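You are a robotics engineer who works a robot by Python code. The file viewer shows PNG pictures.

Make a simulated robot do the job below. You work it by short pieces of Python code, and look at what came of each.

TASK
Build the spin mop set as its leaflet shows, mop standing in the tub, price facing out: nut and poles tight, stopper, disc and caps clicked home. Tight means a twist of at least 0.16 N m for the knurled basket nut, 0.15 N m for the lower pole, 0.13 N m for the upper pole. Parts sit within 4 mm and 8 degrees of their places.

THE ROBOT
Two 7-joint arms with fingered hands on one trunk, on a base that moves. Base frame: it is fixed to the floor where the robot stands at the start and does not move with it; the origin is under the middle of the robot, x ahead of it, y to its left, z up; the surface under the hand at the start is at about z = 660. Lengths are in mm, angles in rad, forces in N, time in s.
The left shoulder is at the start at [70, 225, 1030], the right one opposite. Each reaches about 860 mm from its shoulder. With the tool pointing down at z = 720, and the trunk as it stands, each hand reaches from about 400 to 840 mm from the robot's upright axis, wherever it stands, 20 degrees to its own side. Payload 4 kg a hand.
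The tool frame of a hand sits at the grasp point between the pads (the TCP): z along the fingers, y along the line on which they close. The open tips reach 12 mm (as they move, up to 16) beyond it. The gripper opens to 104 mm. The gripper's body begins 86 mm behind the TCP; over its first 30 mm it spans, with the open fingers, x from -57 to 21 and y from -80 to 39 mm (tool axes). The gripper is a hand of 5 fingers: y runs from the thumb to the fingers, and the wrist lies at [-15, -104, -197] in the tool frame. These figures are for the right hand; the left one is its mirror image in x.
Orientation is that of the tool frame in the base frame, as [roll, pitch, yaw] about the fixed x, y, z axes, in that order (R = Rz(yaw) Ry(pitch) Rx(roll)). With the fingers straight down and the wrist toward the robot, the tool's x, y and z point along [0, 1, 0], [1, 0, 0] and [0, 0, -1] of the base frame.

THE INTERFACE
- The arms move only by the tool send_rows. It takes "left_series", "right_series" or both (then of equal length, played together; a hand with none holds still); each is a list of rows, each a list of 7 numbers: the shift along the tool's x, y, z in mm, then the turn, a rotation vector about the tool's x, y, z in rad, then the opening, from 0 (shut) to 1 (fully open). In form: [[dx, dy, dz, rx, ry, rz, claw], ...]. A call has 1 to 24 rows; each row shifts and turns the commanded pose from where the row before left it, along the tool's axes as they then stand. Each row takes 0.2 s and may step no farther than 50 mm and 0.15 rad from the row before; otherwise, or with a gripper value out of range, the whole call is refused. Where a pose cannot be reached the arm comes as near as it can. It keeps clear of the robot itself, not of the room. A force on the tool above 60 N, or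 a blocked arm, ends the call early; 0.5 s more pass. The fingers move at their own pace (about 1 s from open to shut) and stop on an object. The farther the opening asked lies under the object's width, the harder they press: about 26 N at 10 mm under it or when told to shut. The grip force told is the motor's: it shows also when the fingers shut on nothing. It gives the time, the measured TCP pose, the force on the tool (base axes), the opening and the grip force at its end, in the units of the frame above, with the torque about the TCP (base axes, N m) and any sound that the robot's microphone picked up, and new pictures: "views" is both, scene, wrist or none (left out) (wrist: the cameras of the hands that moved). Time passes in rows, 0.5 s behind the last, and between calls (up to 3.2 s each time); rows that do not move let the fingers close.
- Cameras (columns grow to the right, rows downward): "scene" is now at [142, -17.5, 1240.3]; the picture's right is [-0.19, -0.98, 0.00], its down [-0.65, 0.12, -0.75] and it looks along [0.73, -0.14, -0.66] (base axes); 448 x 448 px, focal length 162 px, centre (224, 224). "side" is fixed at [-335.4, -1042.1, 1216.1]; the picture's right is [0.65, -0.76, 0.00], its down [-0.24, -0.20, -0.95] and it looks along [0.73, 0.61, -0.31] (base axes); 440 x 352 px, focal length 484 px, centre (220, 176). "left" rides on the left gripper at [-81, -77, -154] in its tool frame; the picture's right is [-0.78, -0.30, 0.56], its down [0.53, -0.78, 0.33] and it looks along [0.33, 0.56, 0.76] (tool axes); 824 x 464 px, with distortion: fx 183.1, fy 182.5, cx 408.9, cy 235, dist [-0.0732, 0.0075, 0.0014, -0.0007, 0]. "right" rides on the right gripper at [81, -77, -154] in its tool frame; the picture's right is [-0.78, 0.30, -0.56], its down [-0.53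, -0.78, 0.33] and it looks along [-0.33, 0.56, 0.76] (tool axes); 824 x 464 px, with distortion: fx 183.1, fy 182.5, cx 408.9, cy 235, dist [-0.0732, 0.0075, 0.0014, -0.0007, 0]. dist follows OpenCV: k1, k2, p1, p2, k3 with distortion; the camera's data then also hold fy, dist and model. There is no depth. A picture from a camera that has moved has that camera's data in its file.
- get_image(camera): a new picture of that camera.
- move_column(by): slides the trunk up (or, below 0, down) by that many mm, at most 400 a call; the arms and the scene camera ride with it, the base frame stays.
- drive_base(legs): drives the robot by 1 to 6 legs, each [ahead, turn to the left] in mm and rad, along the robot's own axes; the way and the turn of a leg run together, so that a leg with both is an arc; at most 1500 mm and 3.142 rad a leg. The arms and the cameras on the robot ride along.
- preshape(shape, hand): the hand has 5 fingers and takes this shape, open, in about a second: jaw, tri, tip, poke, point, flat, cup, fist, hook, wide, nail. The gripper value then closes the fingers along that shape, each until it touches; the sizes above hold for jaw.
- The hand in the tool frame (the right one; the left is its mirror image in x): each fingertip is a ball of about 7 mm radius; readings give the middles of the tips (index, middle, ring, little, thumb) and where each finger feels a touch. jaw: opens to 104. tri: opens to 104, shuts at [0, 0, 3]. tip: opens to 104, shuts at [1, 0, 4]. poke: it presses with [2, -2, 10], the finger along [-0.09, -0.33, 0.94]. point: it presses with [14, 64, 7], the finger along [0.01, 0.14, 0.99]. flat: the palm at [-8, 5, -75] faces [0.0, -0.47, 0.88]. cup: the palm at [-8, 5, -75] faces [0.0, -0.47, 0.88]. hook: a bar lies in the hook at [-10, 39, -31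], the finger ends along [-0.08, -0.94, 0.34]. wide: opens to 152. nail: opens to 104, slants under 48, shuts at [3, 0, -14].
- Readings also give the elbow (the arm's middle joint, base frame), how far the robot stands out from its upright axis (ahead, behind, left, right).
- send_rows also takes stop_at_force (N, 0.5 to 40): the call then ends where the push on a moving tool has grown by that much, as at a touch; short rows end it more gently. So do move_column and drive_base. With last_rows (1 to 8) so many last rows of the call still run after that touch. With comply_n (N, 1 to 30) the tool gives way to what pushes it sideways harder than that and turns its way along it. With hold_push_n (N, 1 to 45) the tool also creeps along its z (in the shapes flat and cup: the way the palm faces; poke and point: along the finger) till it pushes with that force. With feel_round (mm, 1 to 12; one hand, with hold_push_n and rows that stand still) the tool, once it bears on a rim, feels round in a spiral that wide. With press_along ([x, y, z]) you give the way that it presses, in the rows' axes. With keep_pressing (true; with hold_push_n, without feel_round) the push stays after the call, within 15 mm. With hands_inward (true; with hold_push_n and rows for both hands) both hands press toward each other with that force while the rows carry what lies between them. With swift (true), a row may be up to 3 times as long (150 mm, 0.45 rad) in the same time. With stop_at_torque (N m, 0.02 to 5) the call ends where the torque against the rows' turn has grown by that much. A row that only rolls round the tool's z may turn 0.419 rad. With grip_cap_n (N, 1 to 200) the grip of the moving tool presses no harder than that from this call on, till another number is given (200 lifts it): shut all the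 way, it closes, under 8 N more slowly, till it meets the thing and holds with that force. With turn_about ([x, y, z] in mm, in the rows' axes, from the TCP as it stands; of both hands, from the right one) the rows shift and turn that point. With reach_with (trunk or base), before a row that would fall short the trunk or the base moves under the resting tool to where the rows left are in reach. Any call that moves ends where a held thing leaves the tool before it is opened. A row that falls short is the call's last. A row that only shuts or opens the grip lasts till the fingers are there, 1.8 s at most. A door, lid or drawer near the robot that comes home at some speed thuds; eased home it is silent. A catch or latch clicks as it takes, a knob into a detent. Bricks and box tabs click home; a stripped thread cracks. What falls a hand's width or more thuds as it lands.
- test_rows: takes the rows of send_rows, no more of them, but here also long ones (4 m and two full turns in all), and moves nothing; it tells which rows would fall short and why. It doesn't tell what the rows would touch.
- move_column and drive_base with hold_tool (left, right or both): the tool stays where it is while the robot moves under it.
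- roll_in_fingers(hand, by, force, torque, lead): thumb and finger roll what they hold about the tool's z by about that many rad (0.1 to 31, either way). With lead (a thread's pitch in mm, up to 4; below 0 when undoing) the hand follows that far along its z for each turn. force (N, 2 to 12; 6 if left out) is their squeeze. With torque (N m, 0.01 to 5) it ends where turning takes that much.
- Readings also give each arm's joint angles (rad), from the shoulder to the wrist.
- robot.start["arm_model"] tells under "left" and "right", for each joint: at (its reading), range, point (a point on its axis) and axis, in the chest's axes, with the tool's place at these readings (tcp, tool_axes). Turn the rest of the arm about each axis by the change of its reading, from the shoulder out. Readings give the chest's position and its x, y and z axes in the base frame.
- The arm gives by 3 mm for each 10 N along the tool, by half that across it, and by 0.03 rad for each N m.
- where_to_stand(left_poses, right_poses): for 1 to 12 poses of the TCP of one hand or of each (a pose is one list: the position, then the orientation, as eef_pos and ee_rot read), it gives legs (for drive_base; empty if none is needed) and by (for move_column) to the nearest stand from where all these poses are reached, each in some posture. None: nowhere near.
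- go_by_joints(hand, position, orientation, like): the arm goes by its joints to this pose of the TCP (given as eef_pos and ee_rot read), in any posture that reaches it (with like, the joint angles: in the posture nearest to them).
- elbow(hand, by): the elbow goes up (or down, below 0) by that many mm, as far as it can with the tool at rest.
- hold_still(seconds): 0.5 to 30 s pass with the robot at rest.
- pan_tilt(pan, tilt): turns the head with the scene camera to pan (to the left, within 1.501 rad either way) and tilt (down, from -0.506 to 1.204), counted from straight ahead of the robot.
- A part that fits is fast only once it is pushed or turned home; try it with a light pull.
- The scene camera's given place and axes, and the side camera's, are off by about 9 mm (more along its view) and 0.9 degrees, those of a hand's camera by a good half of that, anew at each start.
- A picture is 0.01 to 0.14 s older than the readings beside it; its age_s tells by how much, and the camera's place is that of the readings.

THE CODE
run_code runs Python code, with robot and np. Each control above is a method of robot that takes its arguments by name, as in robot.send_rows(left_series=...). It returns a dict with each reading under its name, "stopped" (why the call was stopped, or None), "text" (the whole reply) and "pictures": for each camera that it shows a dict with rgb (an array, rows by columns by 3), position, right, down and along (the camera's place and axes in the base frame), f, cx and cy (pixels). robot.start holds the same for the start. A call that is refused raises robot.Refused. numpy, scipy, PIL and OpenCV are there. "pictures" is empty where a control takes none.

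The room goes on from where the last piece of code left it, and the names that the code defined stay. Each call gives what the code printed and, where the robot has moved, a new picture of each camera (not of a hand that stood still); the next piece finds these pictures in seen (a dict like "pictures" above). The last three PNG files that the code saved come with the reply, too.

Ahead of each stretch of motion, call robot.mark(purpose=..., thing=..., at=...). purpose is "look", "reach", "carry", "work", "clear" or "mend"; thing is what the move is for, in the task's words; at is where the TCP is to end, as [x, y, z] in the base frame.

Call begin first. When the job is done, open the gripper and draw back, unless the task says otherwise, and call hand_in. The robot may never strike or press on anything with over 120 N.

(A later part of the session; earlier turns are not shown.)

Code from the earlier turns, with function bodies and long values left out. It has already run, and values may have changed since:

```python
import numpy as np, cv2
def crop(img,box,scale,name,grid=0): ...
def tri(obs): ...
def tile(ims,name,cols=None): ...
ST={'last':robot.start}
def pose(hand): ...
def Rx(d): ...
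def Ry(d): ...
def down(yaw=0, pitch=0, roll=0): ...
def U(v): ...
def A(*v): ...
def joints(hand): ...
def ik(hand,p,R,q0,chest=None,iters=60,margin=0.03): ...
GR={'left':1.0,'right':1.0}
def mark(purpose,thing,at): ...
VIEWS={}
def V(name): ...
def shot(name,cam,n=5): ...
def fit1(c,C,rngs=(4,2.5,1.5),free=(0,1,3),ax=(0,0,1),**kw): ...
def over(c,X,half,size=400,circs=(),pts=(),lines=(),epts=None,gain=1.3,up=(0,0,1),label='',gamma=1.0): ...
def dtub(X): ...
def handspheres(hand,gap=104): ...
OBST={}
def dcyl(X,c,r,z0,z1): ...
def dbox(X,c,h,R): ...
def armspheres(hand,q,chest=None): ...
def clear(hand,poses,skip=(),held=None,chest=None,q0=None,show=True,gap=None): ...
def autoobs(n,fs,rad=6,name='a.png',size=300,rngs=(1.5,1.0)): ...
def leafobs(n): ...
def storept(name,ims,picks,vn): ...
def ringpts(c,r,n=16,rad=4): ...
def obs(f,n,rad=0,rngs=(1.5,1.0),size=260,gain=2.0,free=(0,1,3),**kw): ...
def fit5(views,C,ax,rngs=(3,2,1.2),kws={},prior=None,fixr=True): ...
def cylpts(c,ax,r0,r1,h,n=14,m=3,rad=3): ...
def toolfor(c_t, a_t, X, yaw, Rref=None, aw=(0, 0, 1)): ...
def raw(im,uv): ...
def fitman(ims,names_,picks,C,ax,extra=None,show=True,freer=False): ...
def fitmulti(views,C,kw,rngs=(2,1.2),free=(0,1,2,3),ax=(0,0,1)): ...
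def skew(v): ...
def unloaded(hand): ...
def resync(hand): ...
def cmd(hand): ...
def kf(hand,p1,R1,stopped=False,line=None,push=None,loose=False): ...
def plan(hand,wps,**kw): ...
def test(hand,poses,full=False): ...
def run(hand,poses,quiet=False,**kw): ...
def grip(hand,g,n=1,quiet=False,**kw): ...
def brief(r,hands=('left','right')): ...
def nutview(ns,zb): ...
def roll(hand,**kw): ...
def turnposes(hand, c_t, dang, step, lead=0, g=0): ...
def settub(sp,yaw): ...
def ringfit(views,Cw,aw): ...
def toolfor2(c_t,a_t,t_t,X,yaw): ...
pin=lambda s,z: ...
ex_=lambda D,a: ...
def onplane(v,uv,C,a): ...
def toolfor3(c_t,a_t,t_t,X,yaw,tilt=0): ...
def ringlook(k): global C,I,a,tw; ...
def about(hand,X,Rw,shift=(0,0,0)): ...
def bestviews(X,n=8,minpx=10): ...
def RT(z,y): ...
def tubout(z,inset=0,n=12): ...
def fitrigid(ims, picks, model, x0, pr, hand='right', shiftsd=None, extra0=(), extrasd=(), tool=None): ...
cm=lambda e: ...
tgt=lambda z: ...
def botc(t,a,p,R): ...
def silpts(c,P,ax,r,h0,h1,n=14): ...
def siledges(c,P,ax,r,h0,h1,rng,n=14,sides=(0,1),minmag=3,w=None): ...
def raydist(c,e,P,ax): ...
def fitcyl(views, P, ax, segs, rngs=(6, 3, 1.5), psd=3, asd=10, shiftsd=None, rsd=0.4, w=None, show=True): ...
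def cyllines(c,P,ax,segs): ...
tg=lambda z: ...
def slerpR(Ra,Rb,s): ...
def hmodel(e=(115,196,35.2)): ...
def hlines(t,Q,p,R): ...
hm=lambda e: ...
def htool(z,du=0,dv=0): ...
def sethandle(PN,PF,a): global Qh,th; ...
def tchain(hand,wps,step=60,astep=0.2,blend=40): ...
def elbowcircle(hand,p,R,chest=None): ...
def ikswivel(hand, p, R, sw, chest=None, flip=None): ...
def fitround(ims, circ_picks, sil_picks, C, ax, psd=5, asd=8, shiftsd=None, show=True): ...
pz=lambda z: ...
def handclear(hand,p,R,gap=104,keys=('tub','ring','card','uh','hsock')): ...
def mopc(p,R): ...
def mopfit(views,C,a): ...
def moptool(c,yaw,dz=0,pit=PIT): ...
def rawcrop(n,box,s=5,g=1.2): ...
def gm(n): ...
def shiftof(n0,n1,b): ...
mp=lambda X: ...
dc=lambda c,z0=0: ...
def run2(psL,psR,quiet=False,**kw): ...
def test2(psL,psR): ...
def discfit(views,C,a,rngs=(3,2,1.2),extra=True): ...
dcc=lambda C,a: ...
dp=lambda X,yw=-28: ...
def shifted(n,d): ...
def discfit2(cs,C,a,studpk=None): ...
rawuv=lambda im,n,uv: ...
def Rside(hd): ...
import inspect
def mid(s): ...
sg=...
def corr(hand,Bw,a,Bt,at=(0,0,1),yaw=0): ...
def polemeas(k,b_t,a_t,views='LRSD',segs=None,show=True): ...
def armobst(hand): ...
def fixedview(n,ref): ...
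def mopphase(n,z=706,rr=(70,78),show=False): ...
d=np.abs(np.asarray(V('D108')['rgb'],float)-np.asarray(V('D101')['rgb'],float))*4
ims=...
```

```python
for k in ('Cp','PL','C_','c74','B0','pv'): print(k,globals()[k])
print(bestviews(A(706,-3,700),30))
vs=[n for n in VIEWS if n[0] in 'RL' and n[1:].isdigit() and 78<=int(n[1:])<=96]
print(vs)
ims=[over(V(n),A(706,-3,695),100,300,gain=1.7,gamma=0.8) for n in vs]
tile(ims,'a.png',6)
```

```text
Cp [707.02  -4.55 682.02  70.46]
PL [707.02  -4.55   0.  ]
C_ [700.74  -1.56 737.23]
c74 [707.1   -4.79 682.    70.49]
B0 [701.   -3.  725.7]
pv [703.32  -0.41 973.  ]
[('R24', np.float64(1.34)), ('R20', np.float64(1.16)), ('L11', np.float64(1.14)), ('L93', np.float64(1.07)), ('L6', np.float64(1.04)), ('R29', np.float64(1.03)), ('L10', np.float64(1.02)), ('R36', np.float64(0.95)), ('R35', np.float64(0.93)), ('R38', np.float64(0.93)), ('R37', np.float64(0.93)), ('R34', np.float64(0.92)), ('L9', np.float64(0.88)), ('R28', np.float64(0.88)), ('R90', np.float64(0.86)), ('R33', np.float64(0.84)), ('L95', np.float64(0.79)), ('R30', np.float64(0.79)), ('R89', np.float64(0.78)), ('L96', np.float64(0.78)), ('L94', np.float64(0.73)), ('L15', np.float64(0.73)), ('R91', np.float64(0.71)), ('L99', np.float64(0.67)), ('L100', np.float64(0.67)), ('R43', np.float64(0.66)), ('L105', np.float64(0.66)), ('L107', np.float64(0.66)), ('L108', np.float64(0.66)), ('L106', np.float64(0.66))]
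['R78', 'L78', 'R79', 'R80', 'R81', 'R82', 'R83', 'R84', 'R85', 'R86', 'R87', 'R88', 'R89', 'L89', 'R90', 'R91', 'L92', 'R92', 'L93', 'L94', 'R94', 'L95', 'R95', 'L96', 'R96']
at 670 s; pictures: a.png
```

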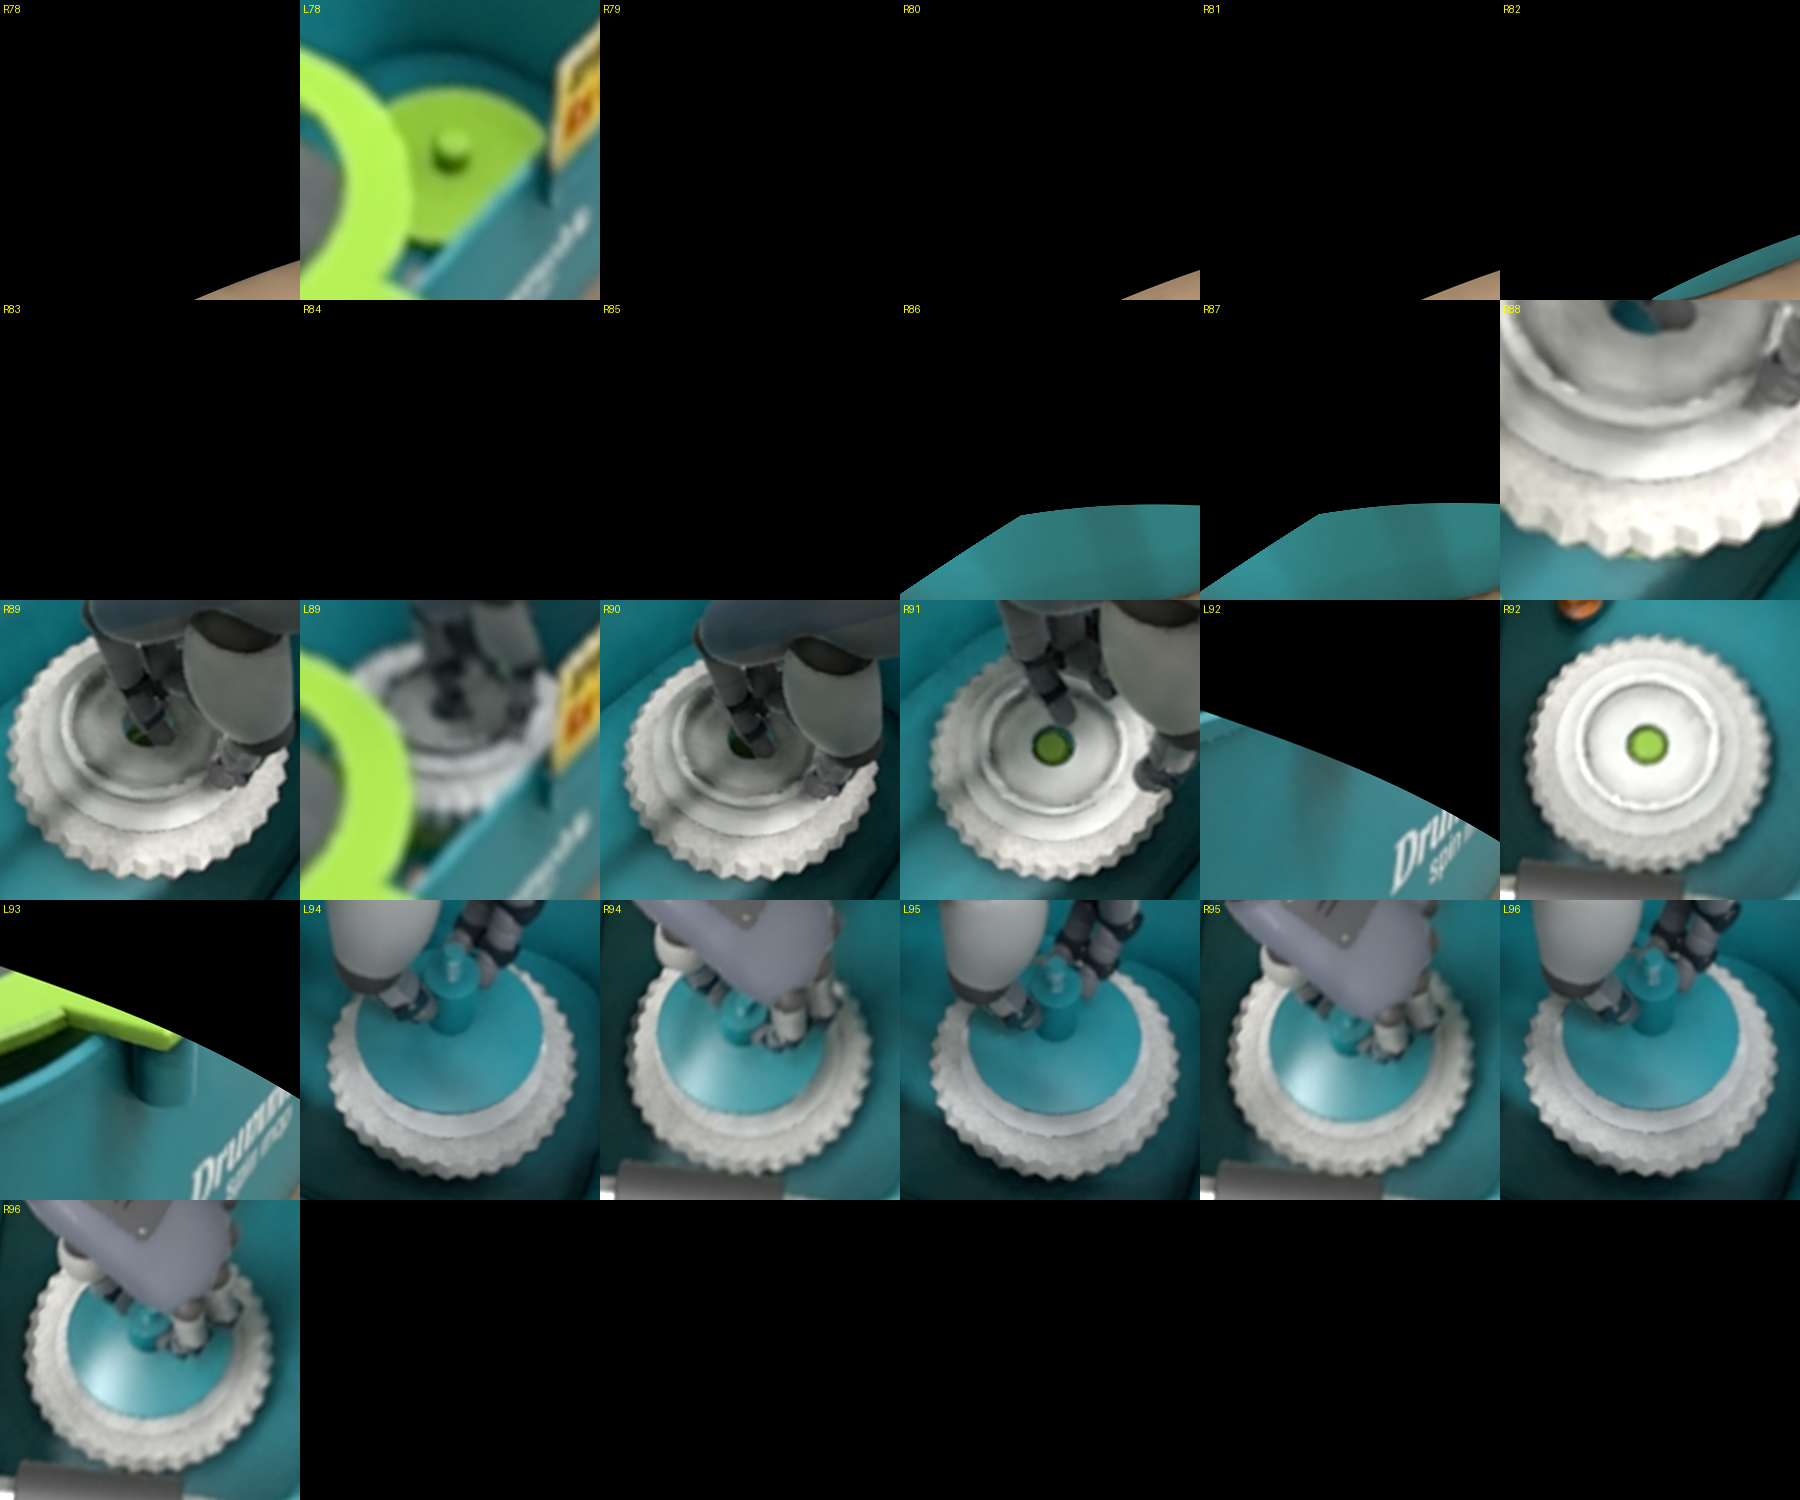

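```python
Q2,a2=fitcyl(['R108','L108','D108','S108'],A(707.5,-2,1040),A(0,0,1),{'R108':[(12,-60,2),(12,-250,-120)],'L108':[(12,-50,0)],'D108':[(12,-50,0),(12,-180,-120)],'S108':[(12,-250,-120)]},rngs=(3,2,1.5),psd=3,asd=1)
pr,Rr_=pose('right'); print('axis in right tool',Rr_.T@(Q2+a2*15-pr), pr, cmd('right')[0])
```

```text
cyl [ 707.61   -1.44 1040.  ] [0.006, 0.002, 1.0] sd [0.6  0.76 0.16 0.19] shifts [[-0.0, -0.0, 0.0, -0.1], [0.0, -0.0, -0.0, -0.2], [0.2, -0.4, -0.0, 0.2], [-0.4, 1.6, -0.0, 0.3]] {('R108', 0): (23, 0.19), ('R108', 1): (26, 0.23), ('L108', 0): (26, 0.13), ('D108', 0): (26, 0.2), ('D108', 1): (27, 0.11), ('S108', 0): (27, 0.26)}
axis in right tool [-0.57  1.73  1.71] [ 706.8   -3.  1056.7] [ 706.8   -3.  1056.7]
at 670 s; pictures: none, as the robot has not moved
```

```python
pc,Rc=cmd('right'); pl,Rl_=cmd('left')
Rr=down(79); tp=pc+A(0.7,1.4,2.0)
mark('work','lower pole',tp)
GR['right']=0.36
r=run2([(pl,Rl_,0.42)]*2,[(tp,Rr,0.3),(tp,Rr,0.25)],quiet=True)
r=grip('right',0,1,grip_cap_n=200); print(r['right_fingertips'])
r=grip('right',0,6,hold_push_n=15)
T0=r['right_wrist_torque']
ps=turnposes('right',(0,0.5,0),28,0.03)
r=run('right',ps,hold_push_n=15,stop_at_torque=0.22,keep_pressing=True)
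print(r['right_fingertips'])
shot('R109','right',5); print(mopphase('R109',712,(74,80)))
```

```text
| right joints allow a turn about the tool's z of: [2.967, -2.793]
right p [706.9, -2.6, 1058.6] z [0.0, -0.003, -1.0] yaw 79.1 F [-0.9, 0.6, -0.6] T [0.08, 0.0, 0.0] gap 10.3 gf 25.8
    q [1.428, 0.913, -1.508, 1.81, 1.641, -0.916, -0.281] t 673.4 chest z 1297.3 mean force [-0.05, 0.42, 0.0] touch [[1.0, 8.5, 3.8], None, None, None, [0.7, -8.3, 2.9]]
    cmd [ 707.07   -2.41 1058.74]
[[0.5, 11.5, 4.0], [-8.5, -3.6, -51.2], [-25.1, -6.7, -59.4], [-36.1, -7.4, -64.4], [0.2, -11.6, 3.3]]
  | right joints allow a turn about the tool's z of: [2.967, -2.793]
  | heard: pop
right p [706.5, -1.8, 1058.1] z [0.01, 0.01, -1.0] yaw 79.0 F [0.4, -0.5, 15.1] T [0.09, 0.05, 0.03] gap 10.3 gf 25.8
    q [1.417, 0.913, -1.503, 1.808, 1.634, -0.902, -0.284] t 674.9 chest z 1297.2 mean force [-0.81, -0.78, 12.0] touch [[0.3, 9.0, 4.5], None, None, None, [-0.3, -8.0, 3.3]]
    cmd [ 707.03   -2.36 1052.08]
  | right joints allow a turn about the tool's z of: [2.443, -3.316]
  | stopped in row 17 (right hand): the held thing left the tool; the commanded pose is now the measured one
right p [706.4, -3.4, 1047.2] z [-0.0, -0.003, -1.0] yaw 50.9 F [0.4, 0.2, -0.2] T [-0.01, 0.0, -0.01] gap 0.2 gf 6.2
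    q [1.403, 0.927, -1.529, 1.981, 1.131, -0.949, 0.531] t 681.5 chest z 1297.0
    cmd [ 706.69   -2.59 1047.21]
[[1.9, 2.0, 4.0], [-7.8, -4.0, -46.9], [-25.4, -7.4, -55.8], [-36.1, -8.4, -61.7], [11.8, 1.0, -0.7]]
(array([710.9,  -9.4]), np.int64(20), 1.8, 8.72)
at 682 s; pictures: scene, right, left, side
```

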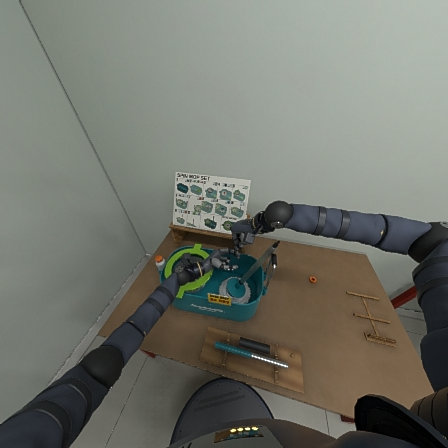

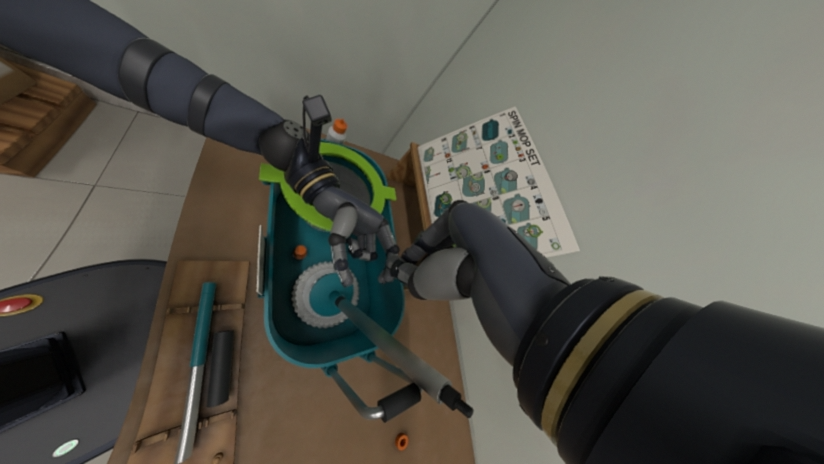

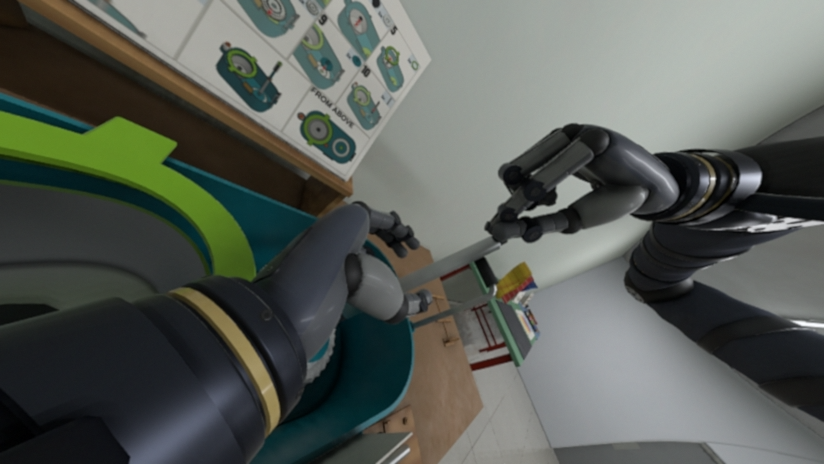

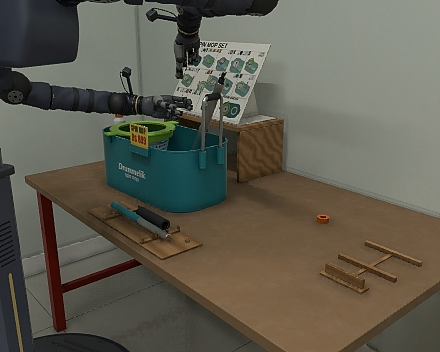

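```python
for ch,cam in (('L','left'),('R','right'),('S','scene'),('D','side')): shot(ch+'109',cam,8)
ims=[over(V('R108'),A(706,-4,735),95,600,gain=2.0,gamma=0.8),over(V('R109'),A(706,-4,735),95,600,gain=2.0,gamma=0.8),over(V('S109'),A(706,-4,735),95,600,gain=2.0,gamma=0.8),
     over(V('R109'),A(710,-110,950),150,600,gain=1.6,gamma=0.8),over(V('D109'),A(710,-90,940),170,600,gain=1.6,gamma=0.8),over(V('L109'),A(710,-110,950),170,600,gain=1.6,gamma=0.8)]
tile(ims,'a.png',3)
print(ST['last']['text'])
```

```text
time_s: 681.5
left_eef_pos: [707.9, 1.8, 956.8]
left_ee_rot: [-2.057, 1.517, 2.535]
left_contact_force: [1.3, -0.7, 1.3]
left_wrist_torque: [0.0, -0.01, 0.03]
left_finger_gap: 41.3
left_grasp_force: 0.0
left_shape: tri
left_fingertips: [[-9.5, 28.3, 4.0], [9.0, 27.5, 4.0], [24.8, -6.4, -55.2], [36.1, -7.6, -62.6], [0.9, -28.1, 3.0]]
left_joint angles: [0.545, 0.117, -0.806, 1.052, 2.169, -0.705, -0.188]
left_elbow: [342.2, 305.5, 1023.9]
right_eef_pos: [706.4, -3.4, 1047.2]
right_ee_rot: [-3.139, 0.002, 2.46]
right_contact_force: [0.4, 0.2, -0.2]
right_wrist_torque: [-0.01, 0.0, -0.01]
right_finger_gap: 0.2
right_grasp_force: 6.2
right_shape: tip
right_fingertips: [[1.9, 2.0, 4.0], [-7.8, -4.0, -46.9], [-25.4, -7.4, -55.8], [-36.1, -8.4, -61.7], [11.8, 1.0, -0.7]]
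right_joint angles: [1.403, 0.927, -1.529, 1.981, 1.131, -0.949, 0.531]
right_elbow: [554.0, -389.9, 1261.0]
right joints allow a turn about the tool's z of: [2.443, -3.316]
trunk travel left (down, up): [-792.0, 148.0]
robot x, y, heading: [157.8, 1.6, 0.262]
stands out: [601.0, 270.0, 329.0, 544.0]
chest position: [161.9, -1.2, 1297.0]
chest axes: [[0.966, 0.2587, -0.0003], [-0.2587, 0.966, 0.0001], [0.0003, 0.0, 1.0]]
head pan, tilt: [-0.188, 0.726]
stopped in row 17 (right hand): the held thing left the tool; the commanded pose is now the measured one
at 682 s; pictures: a.png
```

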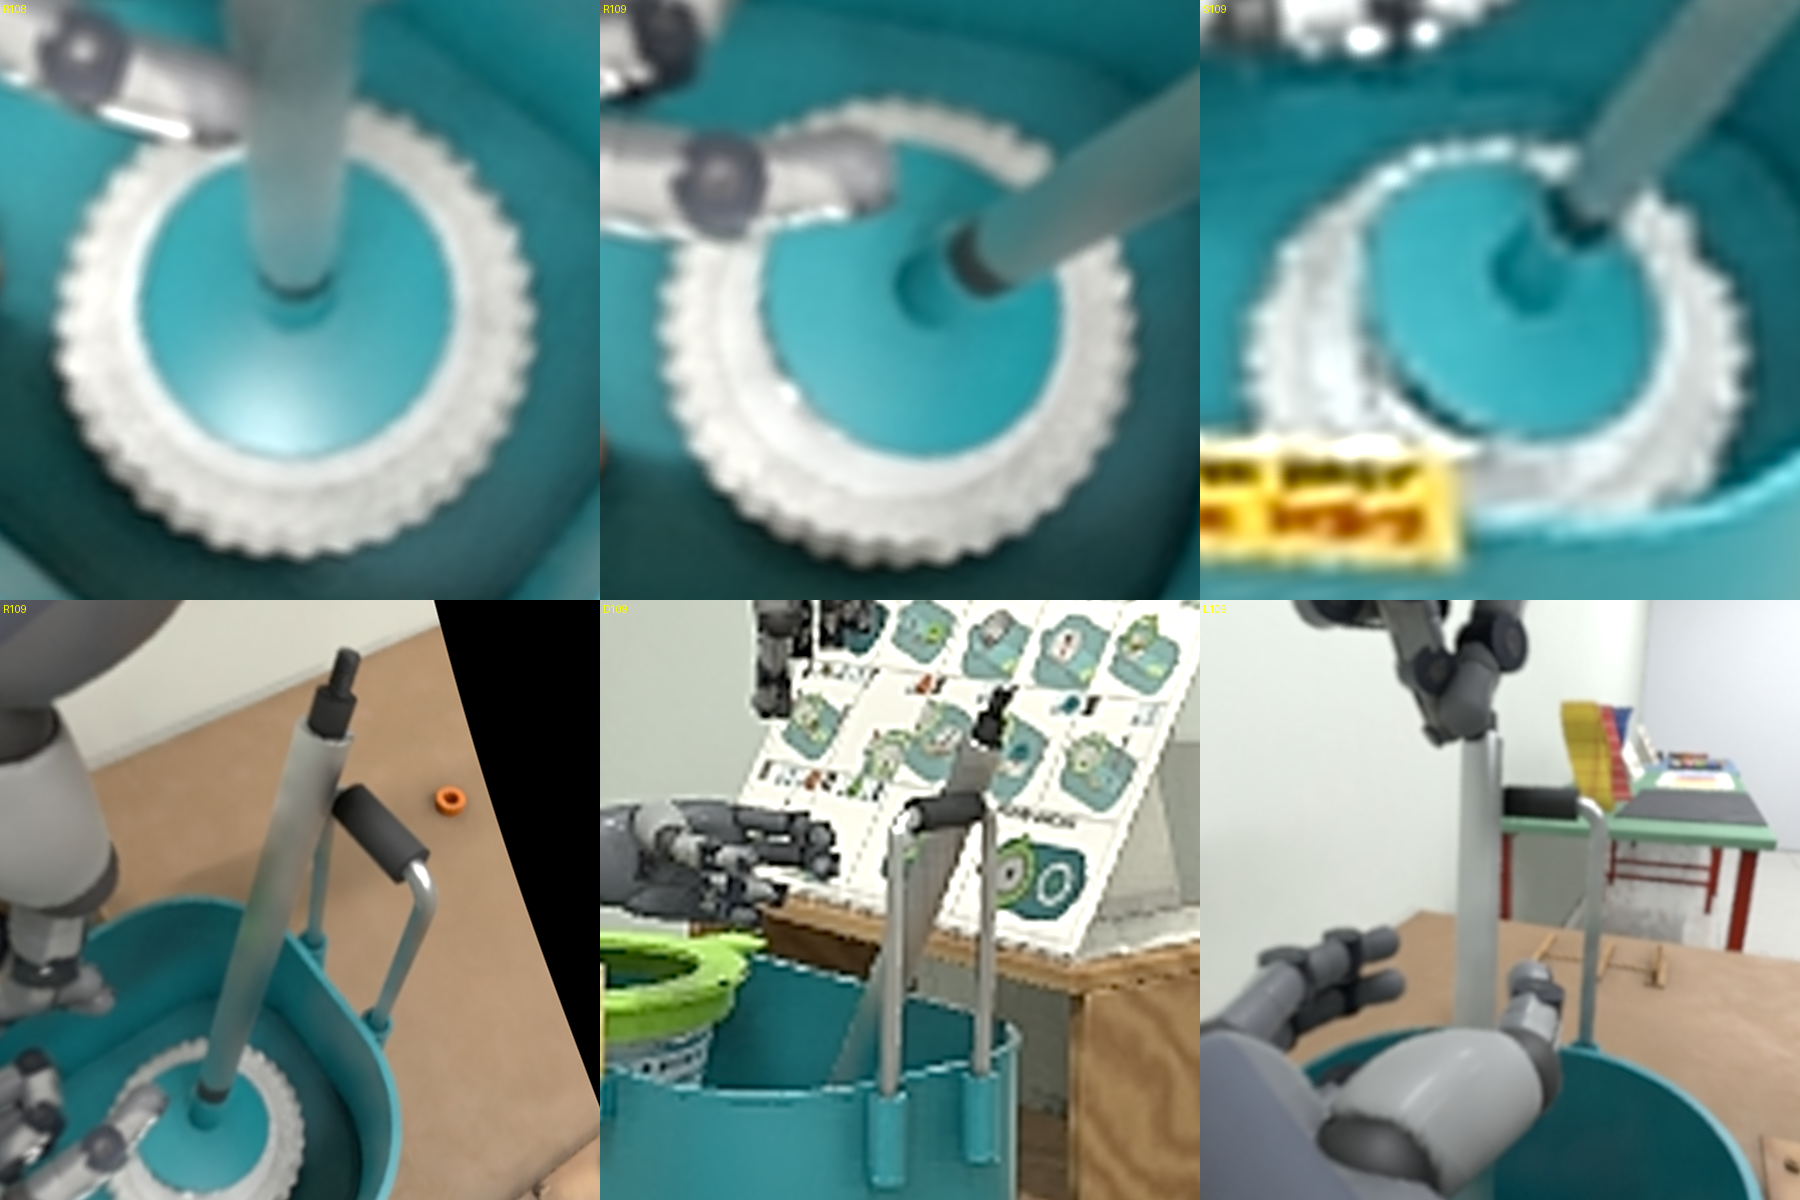

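```python
ims=[over(V('R109'),A(735,-90,890),200,800,gain=1.8,gamma=0.8),over(V('S109'),A(735,-90,890),200,800,gain=1.8,gamma=0.8)]
Bq=A(712,-22,762); aq=U(A(0.15,-0.42,0.9))
tile(ims,'a.png',2)
```

```text
at 682 s; pictures: a.png
```

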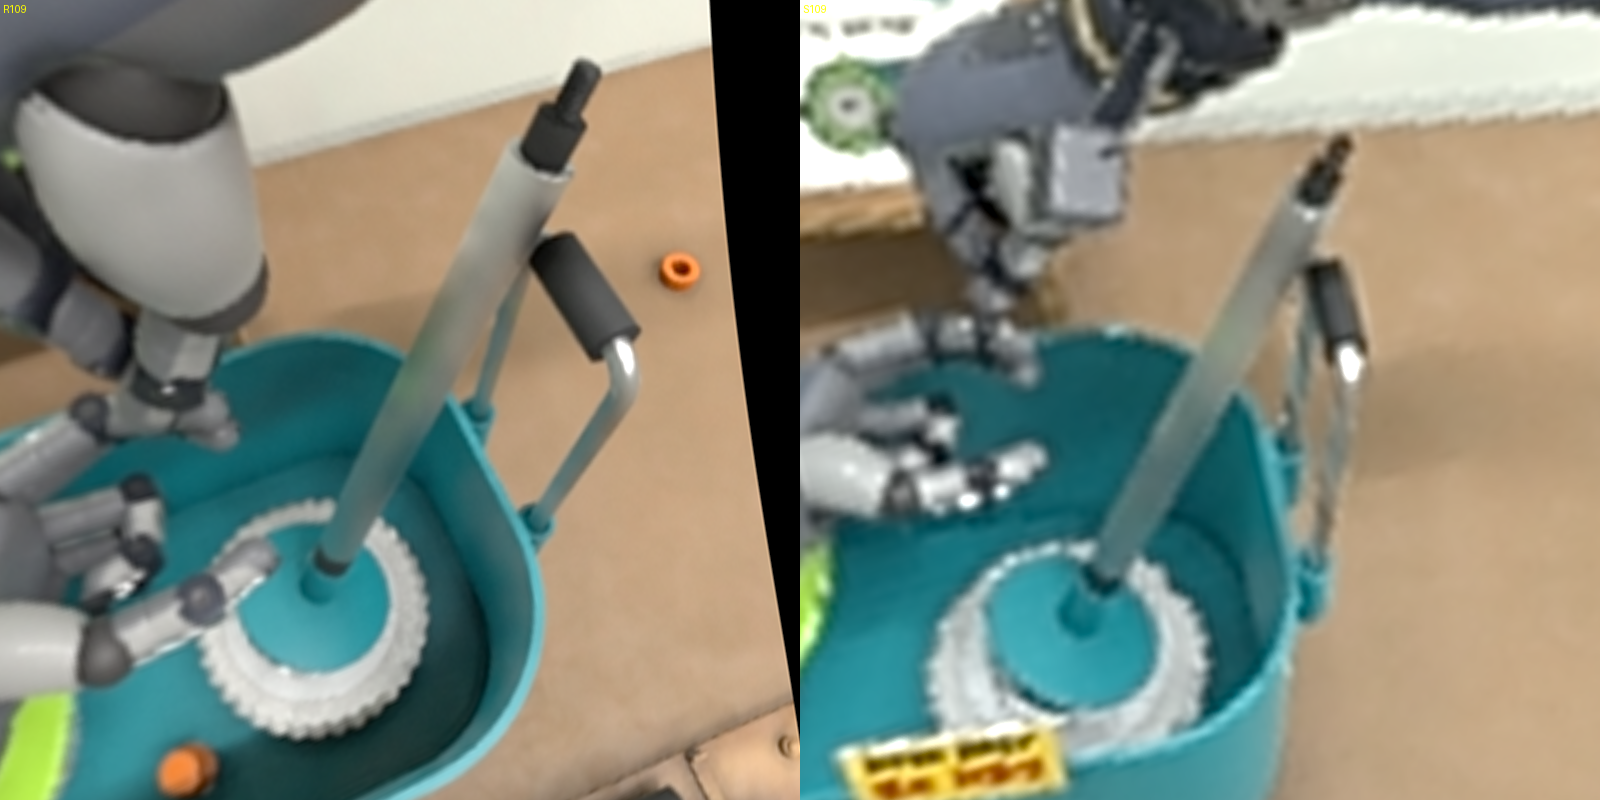

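```python
imD=over(V('D109'),A(710,-90,940),170,600); imL=over(V('L109'),A(710,-110,950),170,600)
top,e=tri([(ims[0].v,(587,66)),(ims[1].v,(1345-800,140)),(imD.v,(1004-600,688-600))]); print(top,e)
stt,e=tri([(ims[0].v,(545,155)),(ims[1].v,(1314-800,200)),(imD.v,(985-600,745-600)),(imL.v,(1480-1200,738-600))]); print(stt,e)
ft,e=tri([(ims[0].v,(333,556)),(ims[1].v,(1101-800,575))]); print(ft,e, np.linalg.norm(top-ft))
a=U(top-ft); P=stt-a*100
Q,a=fitcyl(['R109','S109','L109','D109'],P,a,{'R109':[(12,-160,90)],'S109':[(12,-160,90)],'L109':[(12,-20,80)],'D109':[(12,-70,-10)]},rngs=(4,2,1.5),psd=4,asd=3)
Bw=Q+a*((stt-Q)@a-280); print('foot',Bw,'tilt',np.degrees(np.arccos(a[2])),np.degrees(np.arctan2(a[1],a[0])))
dC=Bw-a*(767.5-717.5)
for n in ('R109','S109'):
    print(n,fit1(V(n),[*dC,52.4],ax=a,free=(0,1))[0])
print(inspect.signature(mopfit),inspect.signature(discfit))
cs=[(*Bw,12,a),(*dC,52.4,a),(*(Bw+a*280),12,a),(708,-1,706,78)]
tile([over(V(n),A(708,-10,735),95,600,gain=2.0,gamma=0.8,circs=cs,lines=cyllines(V(n),Bw,a,sg)) for n in ('R109','S109')]+[over(V('L109'),Bw+a*220,95,600,gain=1.5,circs=cs,lines=cyllines(V('L109'),Bw,a,sg))],'a.png')
```

```text
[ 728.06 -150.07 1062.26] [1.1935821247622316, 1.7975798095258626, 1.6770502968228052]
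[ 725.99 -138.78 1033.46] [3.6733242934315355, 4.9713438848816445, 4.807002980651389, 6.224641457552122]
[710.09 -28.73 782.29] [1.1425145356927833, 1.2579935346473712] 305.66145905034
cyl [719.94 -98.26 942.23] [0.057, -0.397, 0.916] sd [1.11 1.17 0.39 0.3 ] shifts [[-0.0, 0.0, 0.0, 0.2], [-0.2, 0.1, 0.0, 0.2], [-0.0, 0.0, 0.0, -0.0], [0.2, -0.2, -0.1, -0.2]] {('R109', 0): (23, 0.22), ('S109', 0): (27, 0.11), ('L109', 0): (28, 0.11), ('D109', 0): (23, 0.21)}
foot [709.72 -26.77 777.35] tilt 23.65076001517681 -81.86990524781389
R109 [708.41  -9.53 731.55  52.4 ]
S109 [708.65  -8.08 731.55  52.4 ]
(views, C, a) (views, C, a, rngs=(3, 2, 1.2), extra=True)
at 682 s; pictures: a.png
```

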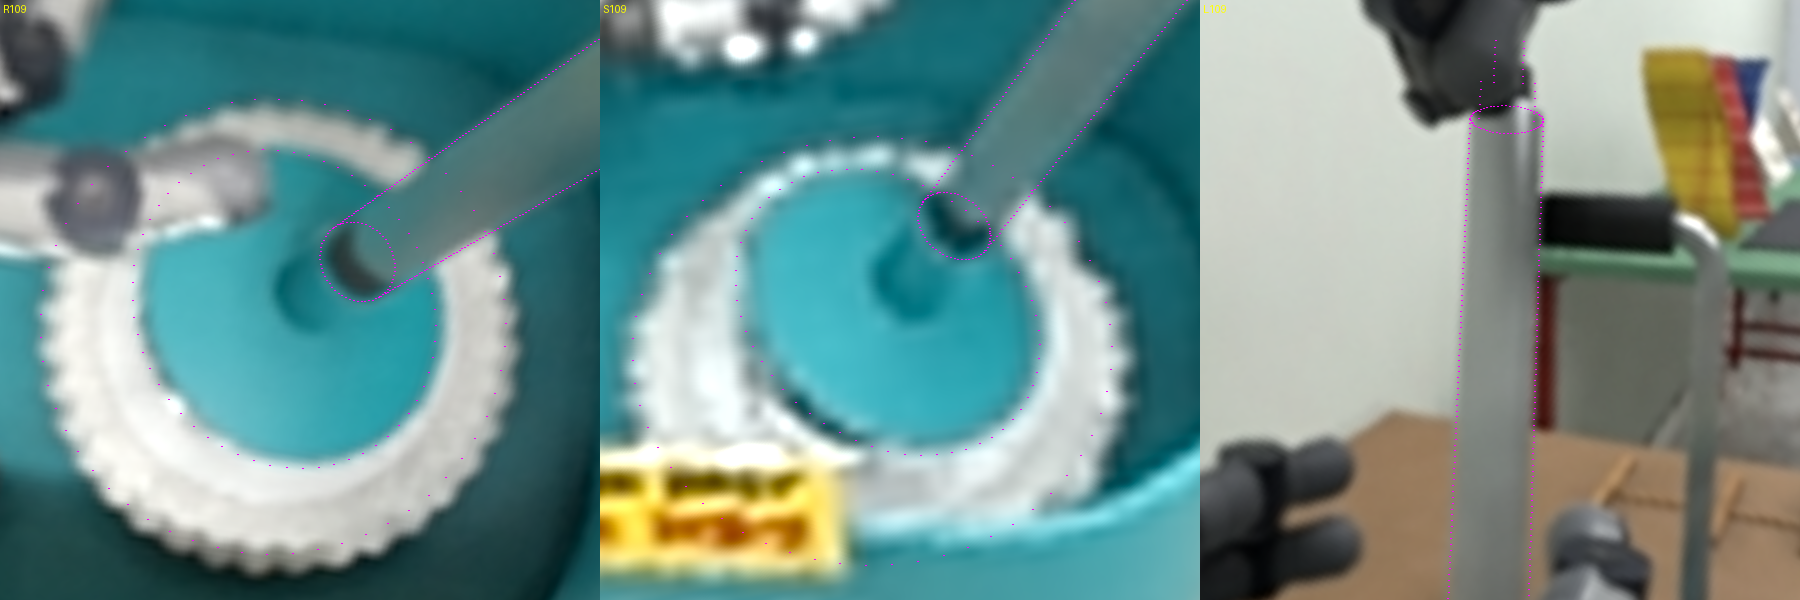

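```python
for n in ('R108','R109','S108','S109'):
    C,e,rm=fit1(V(n),[708,-2,696,78],free=(0,1,3),rngs=(4,3,2.5)); print(n,C,len(e),rm)
print({k:None for k in OBST})
HC=A(707.5,-2.5,0)
OBST['lpole']=lambda X: dcyl(X,HC,12,775,1077)
OBST['mop']=lambda X: np.minimum(np.minimum(dcyl(X,HC,79,683,703),dcyl(X,HC,53,683,719)),dcyl(X,HC,30,683,729))
OBST.pop('larm',None)
def trispheres(hand,gap):
    g=gap/2+7; S=[]
    def seg(a,b,r0,r1,n=4):
        for t in np.linspace(0,1,n): S.append(np.r_[np.array(a)*(1-t)+np.array(b)*t,r0*(1-t)+r1*t])
    for x in (8.5,-9):
        ky=38+0.25*g; seg((x,g,4),(x,ky,-40),8,10); seg((x,ky,-40),(x,22,-85),10,13)
    for x,dz in ((-26,0),(-40,-7)):
        seg((x,-6,-56+dz),(x,10,-36+dz),8,10,3); seg((x,10,-36+dz),(x,34,-45+dz),10,10,3); seg((x,34,-45+dz),(x-3,22,-85),10,13,3)
    seg((0,-g,3),(3,-25-0.5*g,-55),8,14); seg((3,-25-0.5*g,-55),(0,-38,-95),16,22)
    for x in (0,-18,-36): seg((x,15,-95),(x,-40,-122),20,22)
    seg((-15,-50,-125),(-15,-104,-197),36,36)
    S.append(A(-15,-104,-197,38)); S.append(A(85,-84,-163,24)); seg((75,-88,-175),(10,-85,-170),10,10)
    S=np.array(S)
    if hand=='left': S[:,0]*=-1
    return S
def hclear(hand,p,R,gap,names,q=None,chest=None):
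    H=trispheres(hand,gap); H[:,:3]=H[:,:3]@R.T+p
    if q is not None: H=np.r_[H,armspheres(hand,q,chest)]
    return {n:round(float((OBST[n](H[:,:3])-H[:,3]).min())) for n in names}
names=('tub','ring','card','uh','lpole','mop','bottle')
res=[]
for hand in ('left','right'):
  for yaw in range(-180,180,10):
    for roll_ in (25,30,35,40,45):
      for pit in (0,10,20):
        R=down(yaw)@Rx(pit)@Ry(roll_*(1 if hand=='right' else -1))
        for sgn in (1,):
            p=HC+A(0,0,750)-R@A(0,0,3.7)
            d=hclear(hand,p,R,42,names); res.append((min(v for k,v in d.items() if k not in('lpole','mop')),d['lpole'],d['mop'],hand,yaw,roll_,pit,d))
for hand in ('left','right'):
    rr=[x for x in res if x[3]==hand and x[1]>=4 and x[2]>=2]; rr.sort(key=lambda x:-x[0])
    for x in rr[:10]: print(x[3:])
R=down(0)@Ry(-35); print(R)
```

```text
R108 [707.04  -1.49 696.    79.85] 46 0.29105611064717307
R109 [706.42  -3.15 696.    80.59] 39 0.2559552736931723
S108 [707.3   -0.78 696.    79.83] 39 0.2565241091350307
S109 [707.31  -2.79 696.    79.91] 37 0.24342942830879996
{'tub': None, 'table': None, 'stand': None, 'leaflet': None, 'poles': None, 'plate': None, 'holder': None, 'ring': None, 'hsock': None, 'handle': None, 'card': None, 'bottle': None, 'uh': None, 'collar': None, 'lpole': None, 'larm': None}
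('left', -80, 25, 10, {'tub': 21, 'ring': 31, 'card': 91, 'uh': 69, 'lpole': 7, 'mop': 4, 'bottle': 228})
('left', -150, 25, 10, {'tub': 20, 'ring': 97, 'card': 98, 'uh': 28, 'lpole': 7, 'mop': 4, 'bottle': 296})
('left', -70, 25, 10, {'tub': 21, 'ring': 20, 'card': 84, 'uh': 74, 'lpole': 7, 'mop': 4, 'bottle': 213})
('left', -170, 25, 10, {'tub': 18, 'ring': 108, 'card': 83, 'uh': 25, 'lpole': 7, 'mop': 4, 'bottle': 312})
('left', -160, 25, 10, {'tub': 18, 'ring': 102, 'card': 90, 'uh': 25, 'lpole': 7, 'mop': 4, 'bottle': 304})
('left', -140, 25, 10, {'tub': 18, 'ring': 91, 'card': 106, 'uh': 33, 'lpole': 7, 'mop': 4, 'bottle': 290})
('left', -90, 25, 0, {'tub': 17, 'ring': 19, 'card': 92, 'uh': 71, 'lpole': 12, 'mop': 9, 'bottle': 213})
('left', -90, 25, 10, {'tub': 15, 'ring': 43, 'card': 99, 'uh': 65, 'lpole': 7, 'mop': 4, 'bottle': 247})
('left', -130, 25, 10, {'tub': 14, 'ring': 85, 'card': 115, 'uh': 40, 'lpole': 7, 'mop': 4, 'bottle': 285})
('left', -80, 30, 10, {'tub': 14, 'ring': 27, 'card': 106, 'uh': 70, 'lpole': 8, 'mop': 3, 'bottle': 226})
('right', -40, 25, 10, {'tub': 20, 'ring': 98, 'card': 18, 'uh': 27, 'lpole': 7, 'mop': 4, 'bottle': 298})
('right', 130, 25, 10, {'tub': 18, 'ring': 20, 'card': 95, 'uh': 61, 'lpole': 7, 'mop': 4, 'bottle': 252})
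('right', -120, 25, 10, {'tub': 17, 'ring': 22, 'card': 29, 'uh': 72, 'lpole': 7, 'mop': 4, 'bottle': 216})
('right', -30, 25, 10, {'tub': 17, 'ring': 103, 'card': 36, 'uh': 25, 'lpole': 7, 'mop': 4, 'bottle': 305})
('right', -20, 25, 10, {'tub': 17, 'ring': 109, 'card': 54, 'uh': 24, 'lpole': 7, 'mop': 4, 'bottle': 314})
('right', -110, 25, 10, {'tub': 16, 'ring': 34, 'card': 21, 'uh': 68, 'lpole': 7, 'mop': 4, 'bottle': 232})
('right', 120, 25, 10, {'tub': 15, 'ring': 29, 'card': 102, 'uh': 56, 'lpole': 7, 'mop': 4, 'bottle': 260})
('right', -130, 25, 10, {'tub': 19, 'ring': 14, 'card': 31, 'uh': 78, 'lpole': 7, 'mop': 4, 'bottle': 204})
('right', 80, 25, 10, {'tub': 14, 'ring': 60, 'card': 111, 'uh': 32, 'lpole': 7, 'mop': 4, 'bottle': 282})
('right', 140, 25, 10, {'tub': 22, 'ring': 14, 'card': 88, 'uh': 67, 'lpole': 7, 'mop': 4, 'bottle': 246})
[[ 0.    1.    0.  ]
 [ 0.82  0.   -0.57]
 [-0.57  0.   -0.82]]
at 682 s; pictures: none, as the robot has not moved
```

```python
aL=a.copy(); QL=Q.copy(); BL=Q-a*((Q[2]-780)/a[2])
def Rpole(a,hd):
    h=A(np.cos(np.radians(hd)),np.sin(np.radians(hd)),0); x=-U(a); z=U(h-(h@x)*x); return np.array([x,np.cross(z,x),z]).T
Rg=Rpole(aL,-95); Pg=BL+aL*183; gpl=Pg-Rg@A(0,0,2.8); print(Pg,gpl)
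def dseg(X,P0,P1,r):
    d=P1-P0; t=np.clip((X-P0)@d/(d@d),0,1); return np.linalg.norm(X-P0-t[:,None]*d,axis=1)-r
OBST['lpole']=lambda X: dseg(X,BL,BL+aL*305,12)
GR['right']=0.0
psR=plan('right',[(A(715,-10,1100),down(53),0.2),(A(775,-70,1140),down(55),0.45)],step=35,blend=25)
pl,Rl_=cmd('left')
psL=[(pl,Rl_,0.42)]*3+plan('left',[(gpl-Rg[:,2]*45,Rg,0.45),(gpl-Rg[:,2]*16,Rg,0.45)],step=25,astep=0.1,blend=20)
clear('right',psR); clear('left',psL+[(gpl,Rg,0.45)])
def handhand(psL,psR,gl=40,gr=40):
    n=max(len(psL),len(psR)); PL_=psL+[psL[-1]]*(n-len(psL)); PR_=psR+[psR[-1]]*(n-len(psR)); ql=joints('left'); qr=joints('right'); out=[]
    for (p1,R1,_),(p2,R2,_) in zip(PL_,PR_):
        ql,_e=ik('left',p1,R1,ql); qr,_e=ik('right',p2,R2,qr)
        H1=trispheres('left',gl); H1[:,:3]=H1[:,:3]@R1.T+p1; H1=np.r_[H1,armspheres('left',ql)]
        H2=trispheres('right',gr); H2[:,:3]=H2[:,:3]@R2.T+p2; H2=np.r_[H2,armspheres('right',qr)]
        out.append(round(float((np.linalg.norm(H1[:,None,:3]-H2[None,:,:3],axis=2)-H1[:,None,3]-H2[None,:,3]).min())))
    return out
print(handhand(psL+[(gpl,Rg,0.45)],psR)); print(test2(psL+[(gpl,Rg,0.45)],psR))
```

```text
[ 720.27 -100.6   947.63] [720.6  -98.04 948.72]
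n 6 ikerr 0.0 margin 0.53 qend [ 1.55  1.01 -1.42  1.74  1.56 -1.06  0.04] | 
n 10 ikerr 0.2 margin 0.48 qend [ 0.9   0.07 -1.42  1.14  1.65 -0.26  0.62] | hand-lpole 10@9#32, hand-uh 19@9#32, hand-ring 48@0#31, hand-card 59@0#53
[78, 105, 125, 137, 147, 146, 133, 121, 117, 112]
every row is in reach
at 682 s; pictures: scene, side
```

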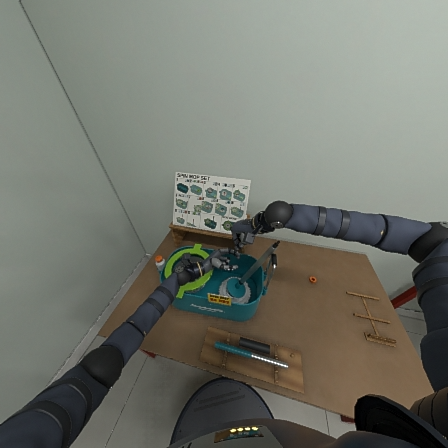

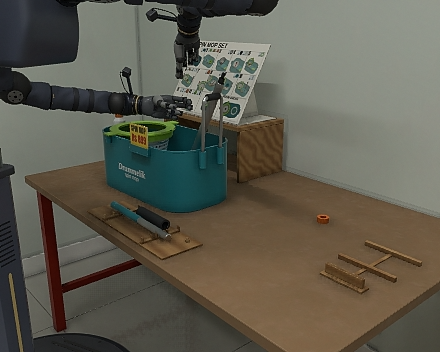

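```python
mark('mend','lower pole',gpl)
r=run2(psL,psR)
for ch,cam in (('L','left'),('R','right'),('S','scene'),('D','side')): shot(ch+'110',cam,6)
Q,a=fitcyl(['R110','S110','L110','D110'],Pg,aL,{'R110':[(12,-160,-50),(12,30,85)],'S110':[(12,-160,-40),(12,30,85)],'L110':[(12,25,85)],'D110':[(12,-70,-30)]},rngs=(3,2,1.5),psd=3,asd=2)
p,R=pose('left'); print(R.T@(Q-p),R.T@a)
tile([over(V(n),Pg,120,600,gain=1.8,gamma=0.8,lines=cyllines(V(n),Q-a*183,a,sg)) for n in ('R110','S110','L110')],'a.png')
```

```text
| left joints allow a turn about the tool's z of: [0.0, 0.0]
  | right joints allow a turn about the tool's z of: [3.316, -2.618]
left p [723.5, -82.3, 957.4] z [-0.121, -0.914, -0.387] yaw -5.1 F [0.7, -1.1, 0.2] T [0.0, 0.01, 0.02] gap 45.2 gf 0.0
    q [0.908, 0.108, -1.396, 1.169, 1.665, -0.283, 0.611] t 683.8 chest z 1295.6
right p [776.1, -71.7, 1140.6] z [0.001, 0.002, -1.0] yaw 55.0 F [0.0, 0.3, 0.3] T [-0.01, 0.0, -0.02] gap 44.9 gf 0.0
    q [1.545, 1.016, -1.407, 1.738, 1.564, -1.065, 0.028] t 683.8 chest z 1295.6
    cmd [722.58 -83.33 955.2 ] [ 775.08  -70.19 1140.13]
cyl [720.61 -99.94 947.89] [0.061, -0.401, 0.914] sd [1.1  1.29 0.32 0.28] shifts [[0.1, 0.1, 0.0, 0.2], [-0.6, -0.3, -0.1, 0.2], [-0.1, -0.0, 0.0, -0.0], [0.5, -0.4, -0.2, -0.4]] {('R110', 0): (22, 0.31), ('R110', 1): (24, 0.1), ('S110', 0): (26, 0.13), ('S110', 1): (24, 0.24), ('L110', 0): (27, 0.23), ('D110', 0): (21, 0.18)}
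[ 1.89 -0.35 20.15] [-1.    0.    0.01]
at 684 s; pictures: scene, right, left, side, a.png
```

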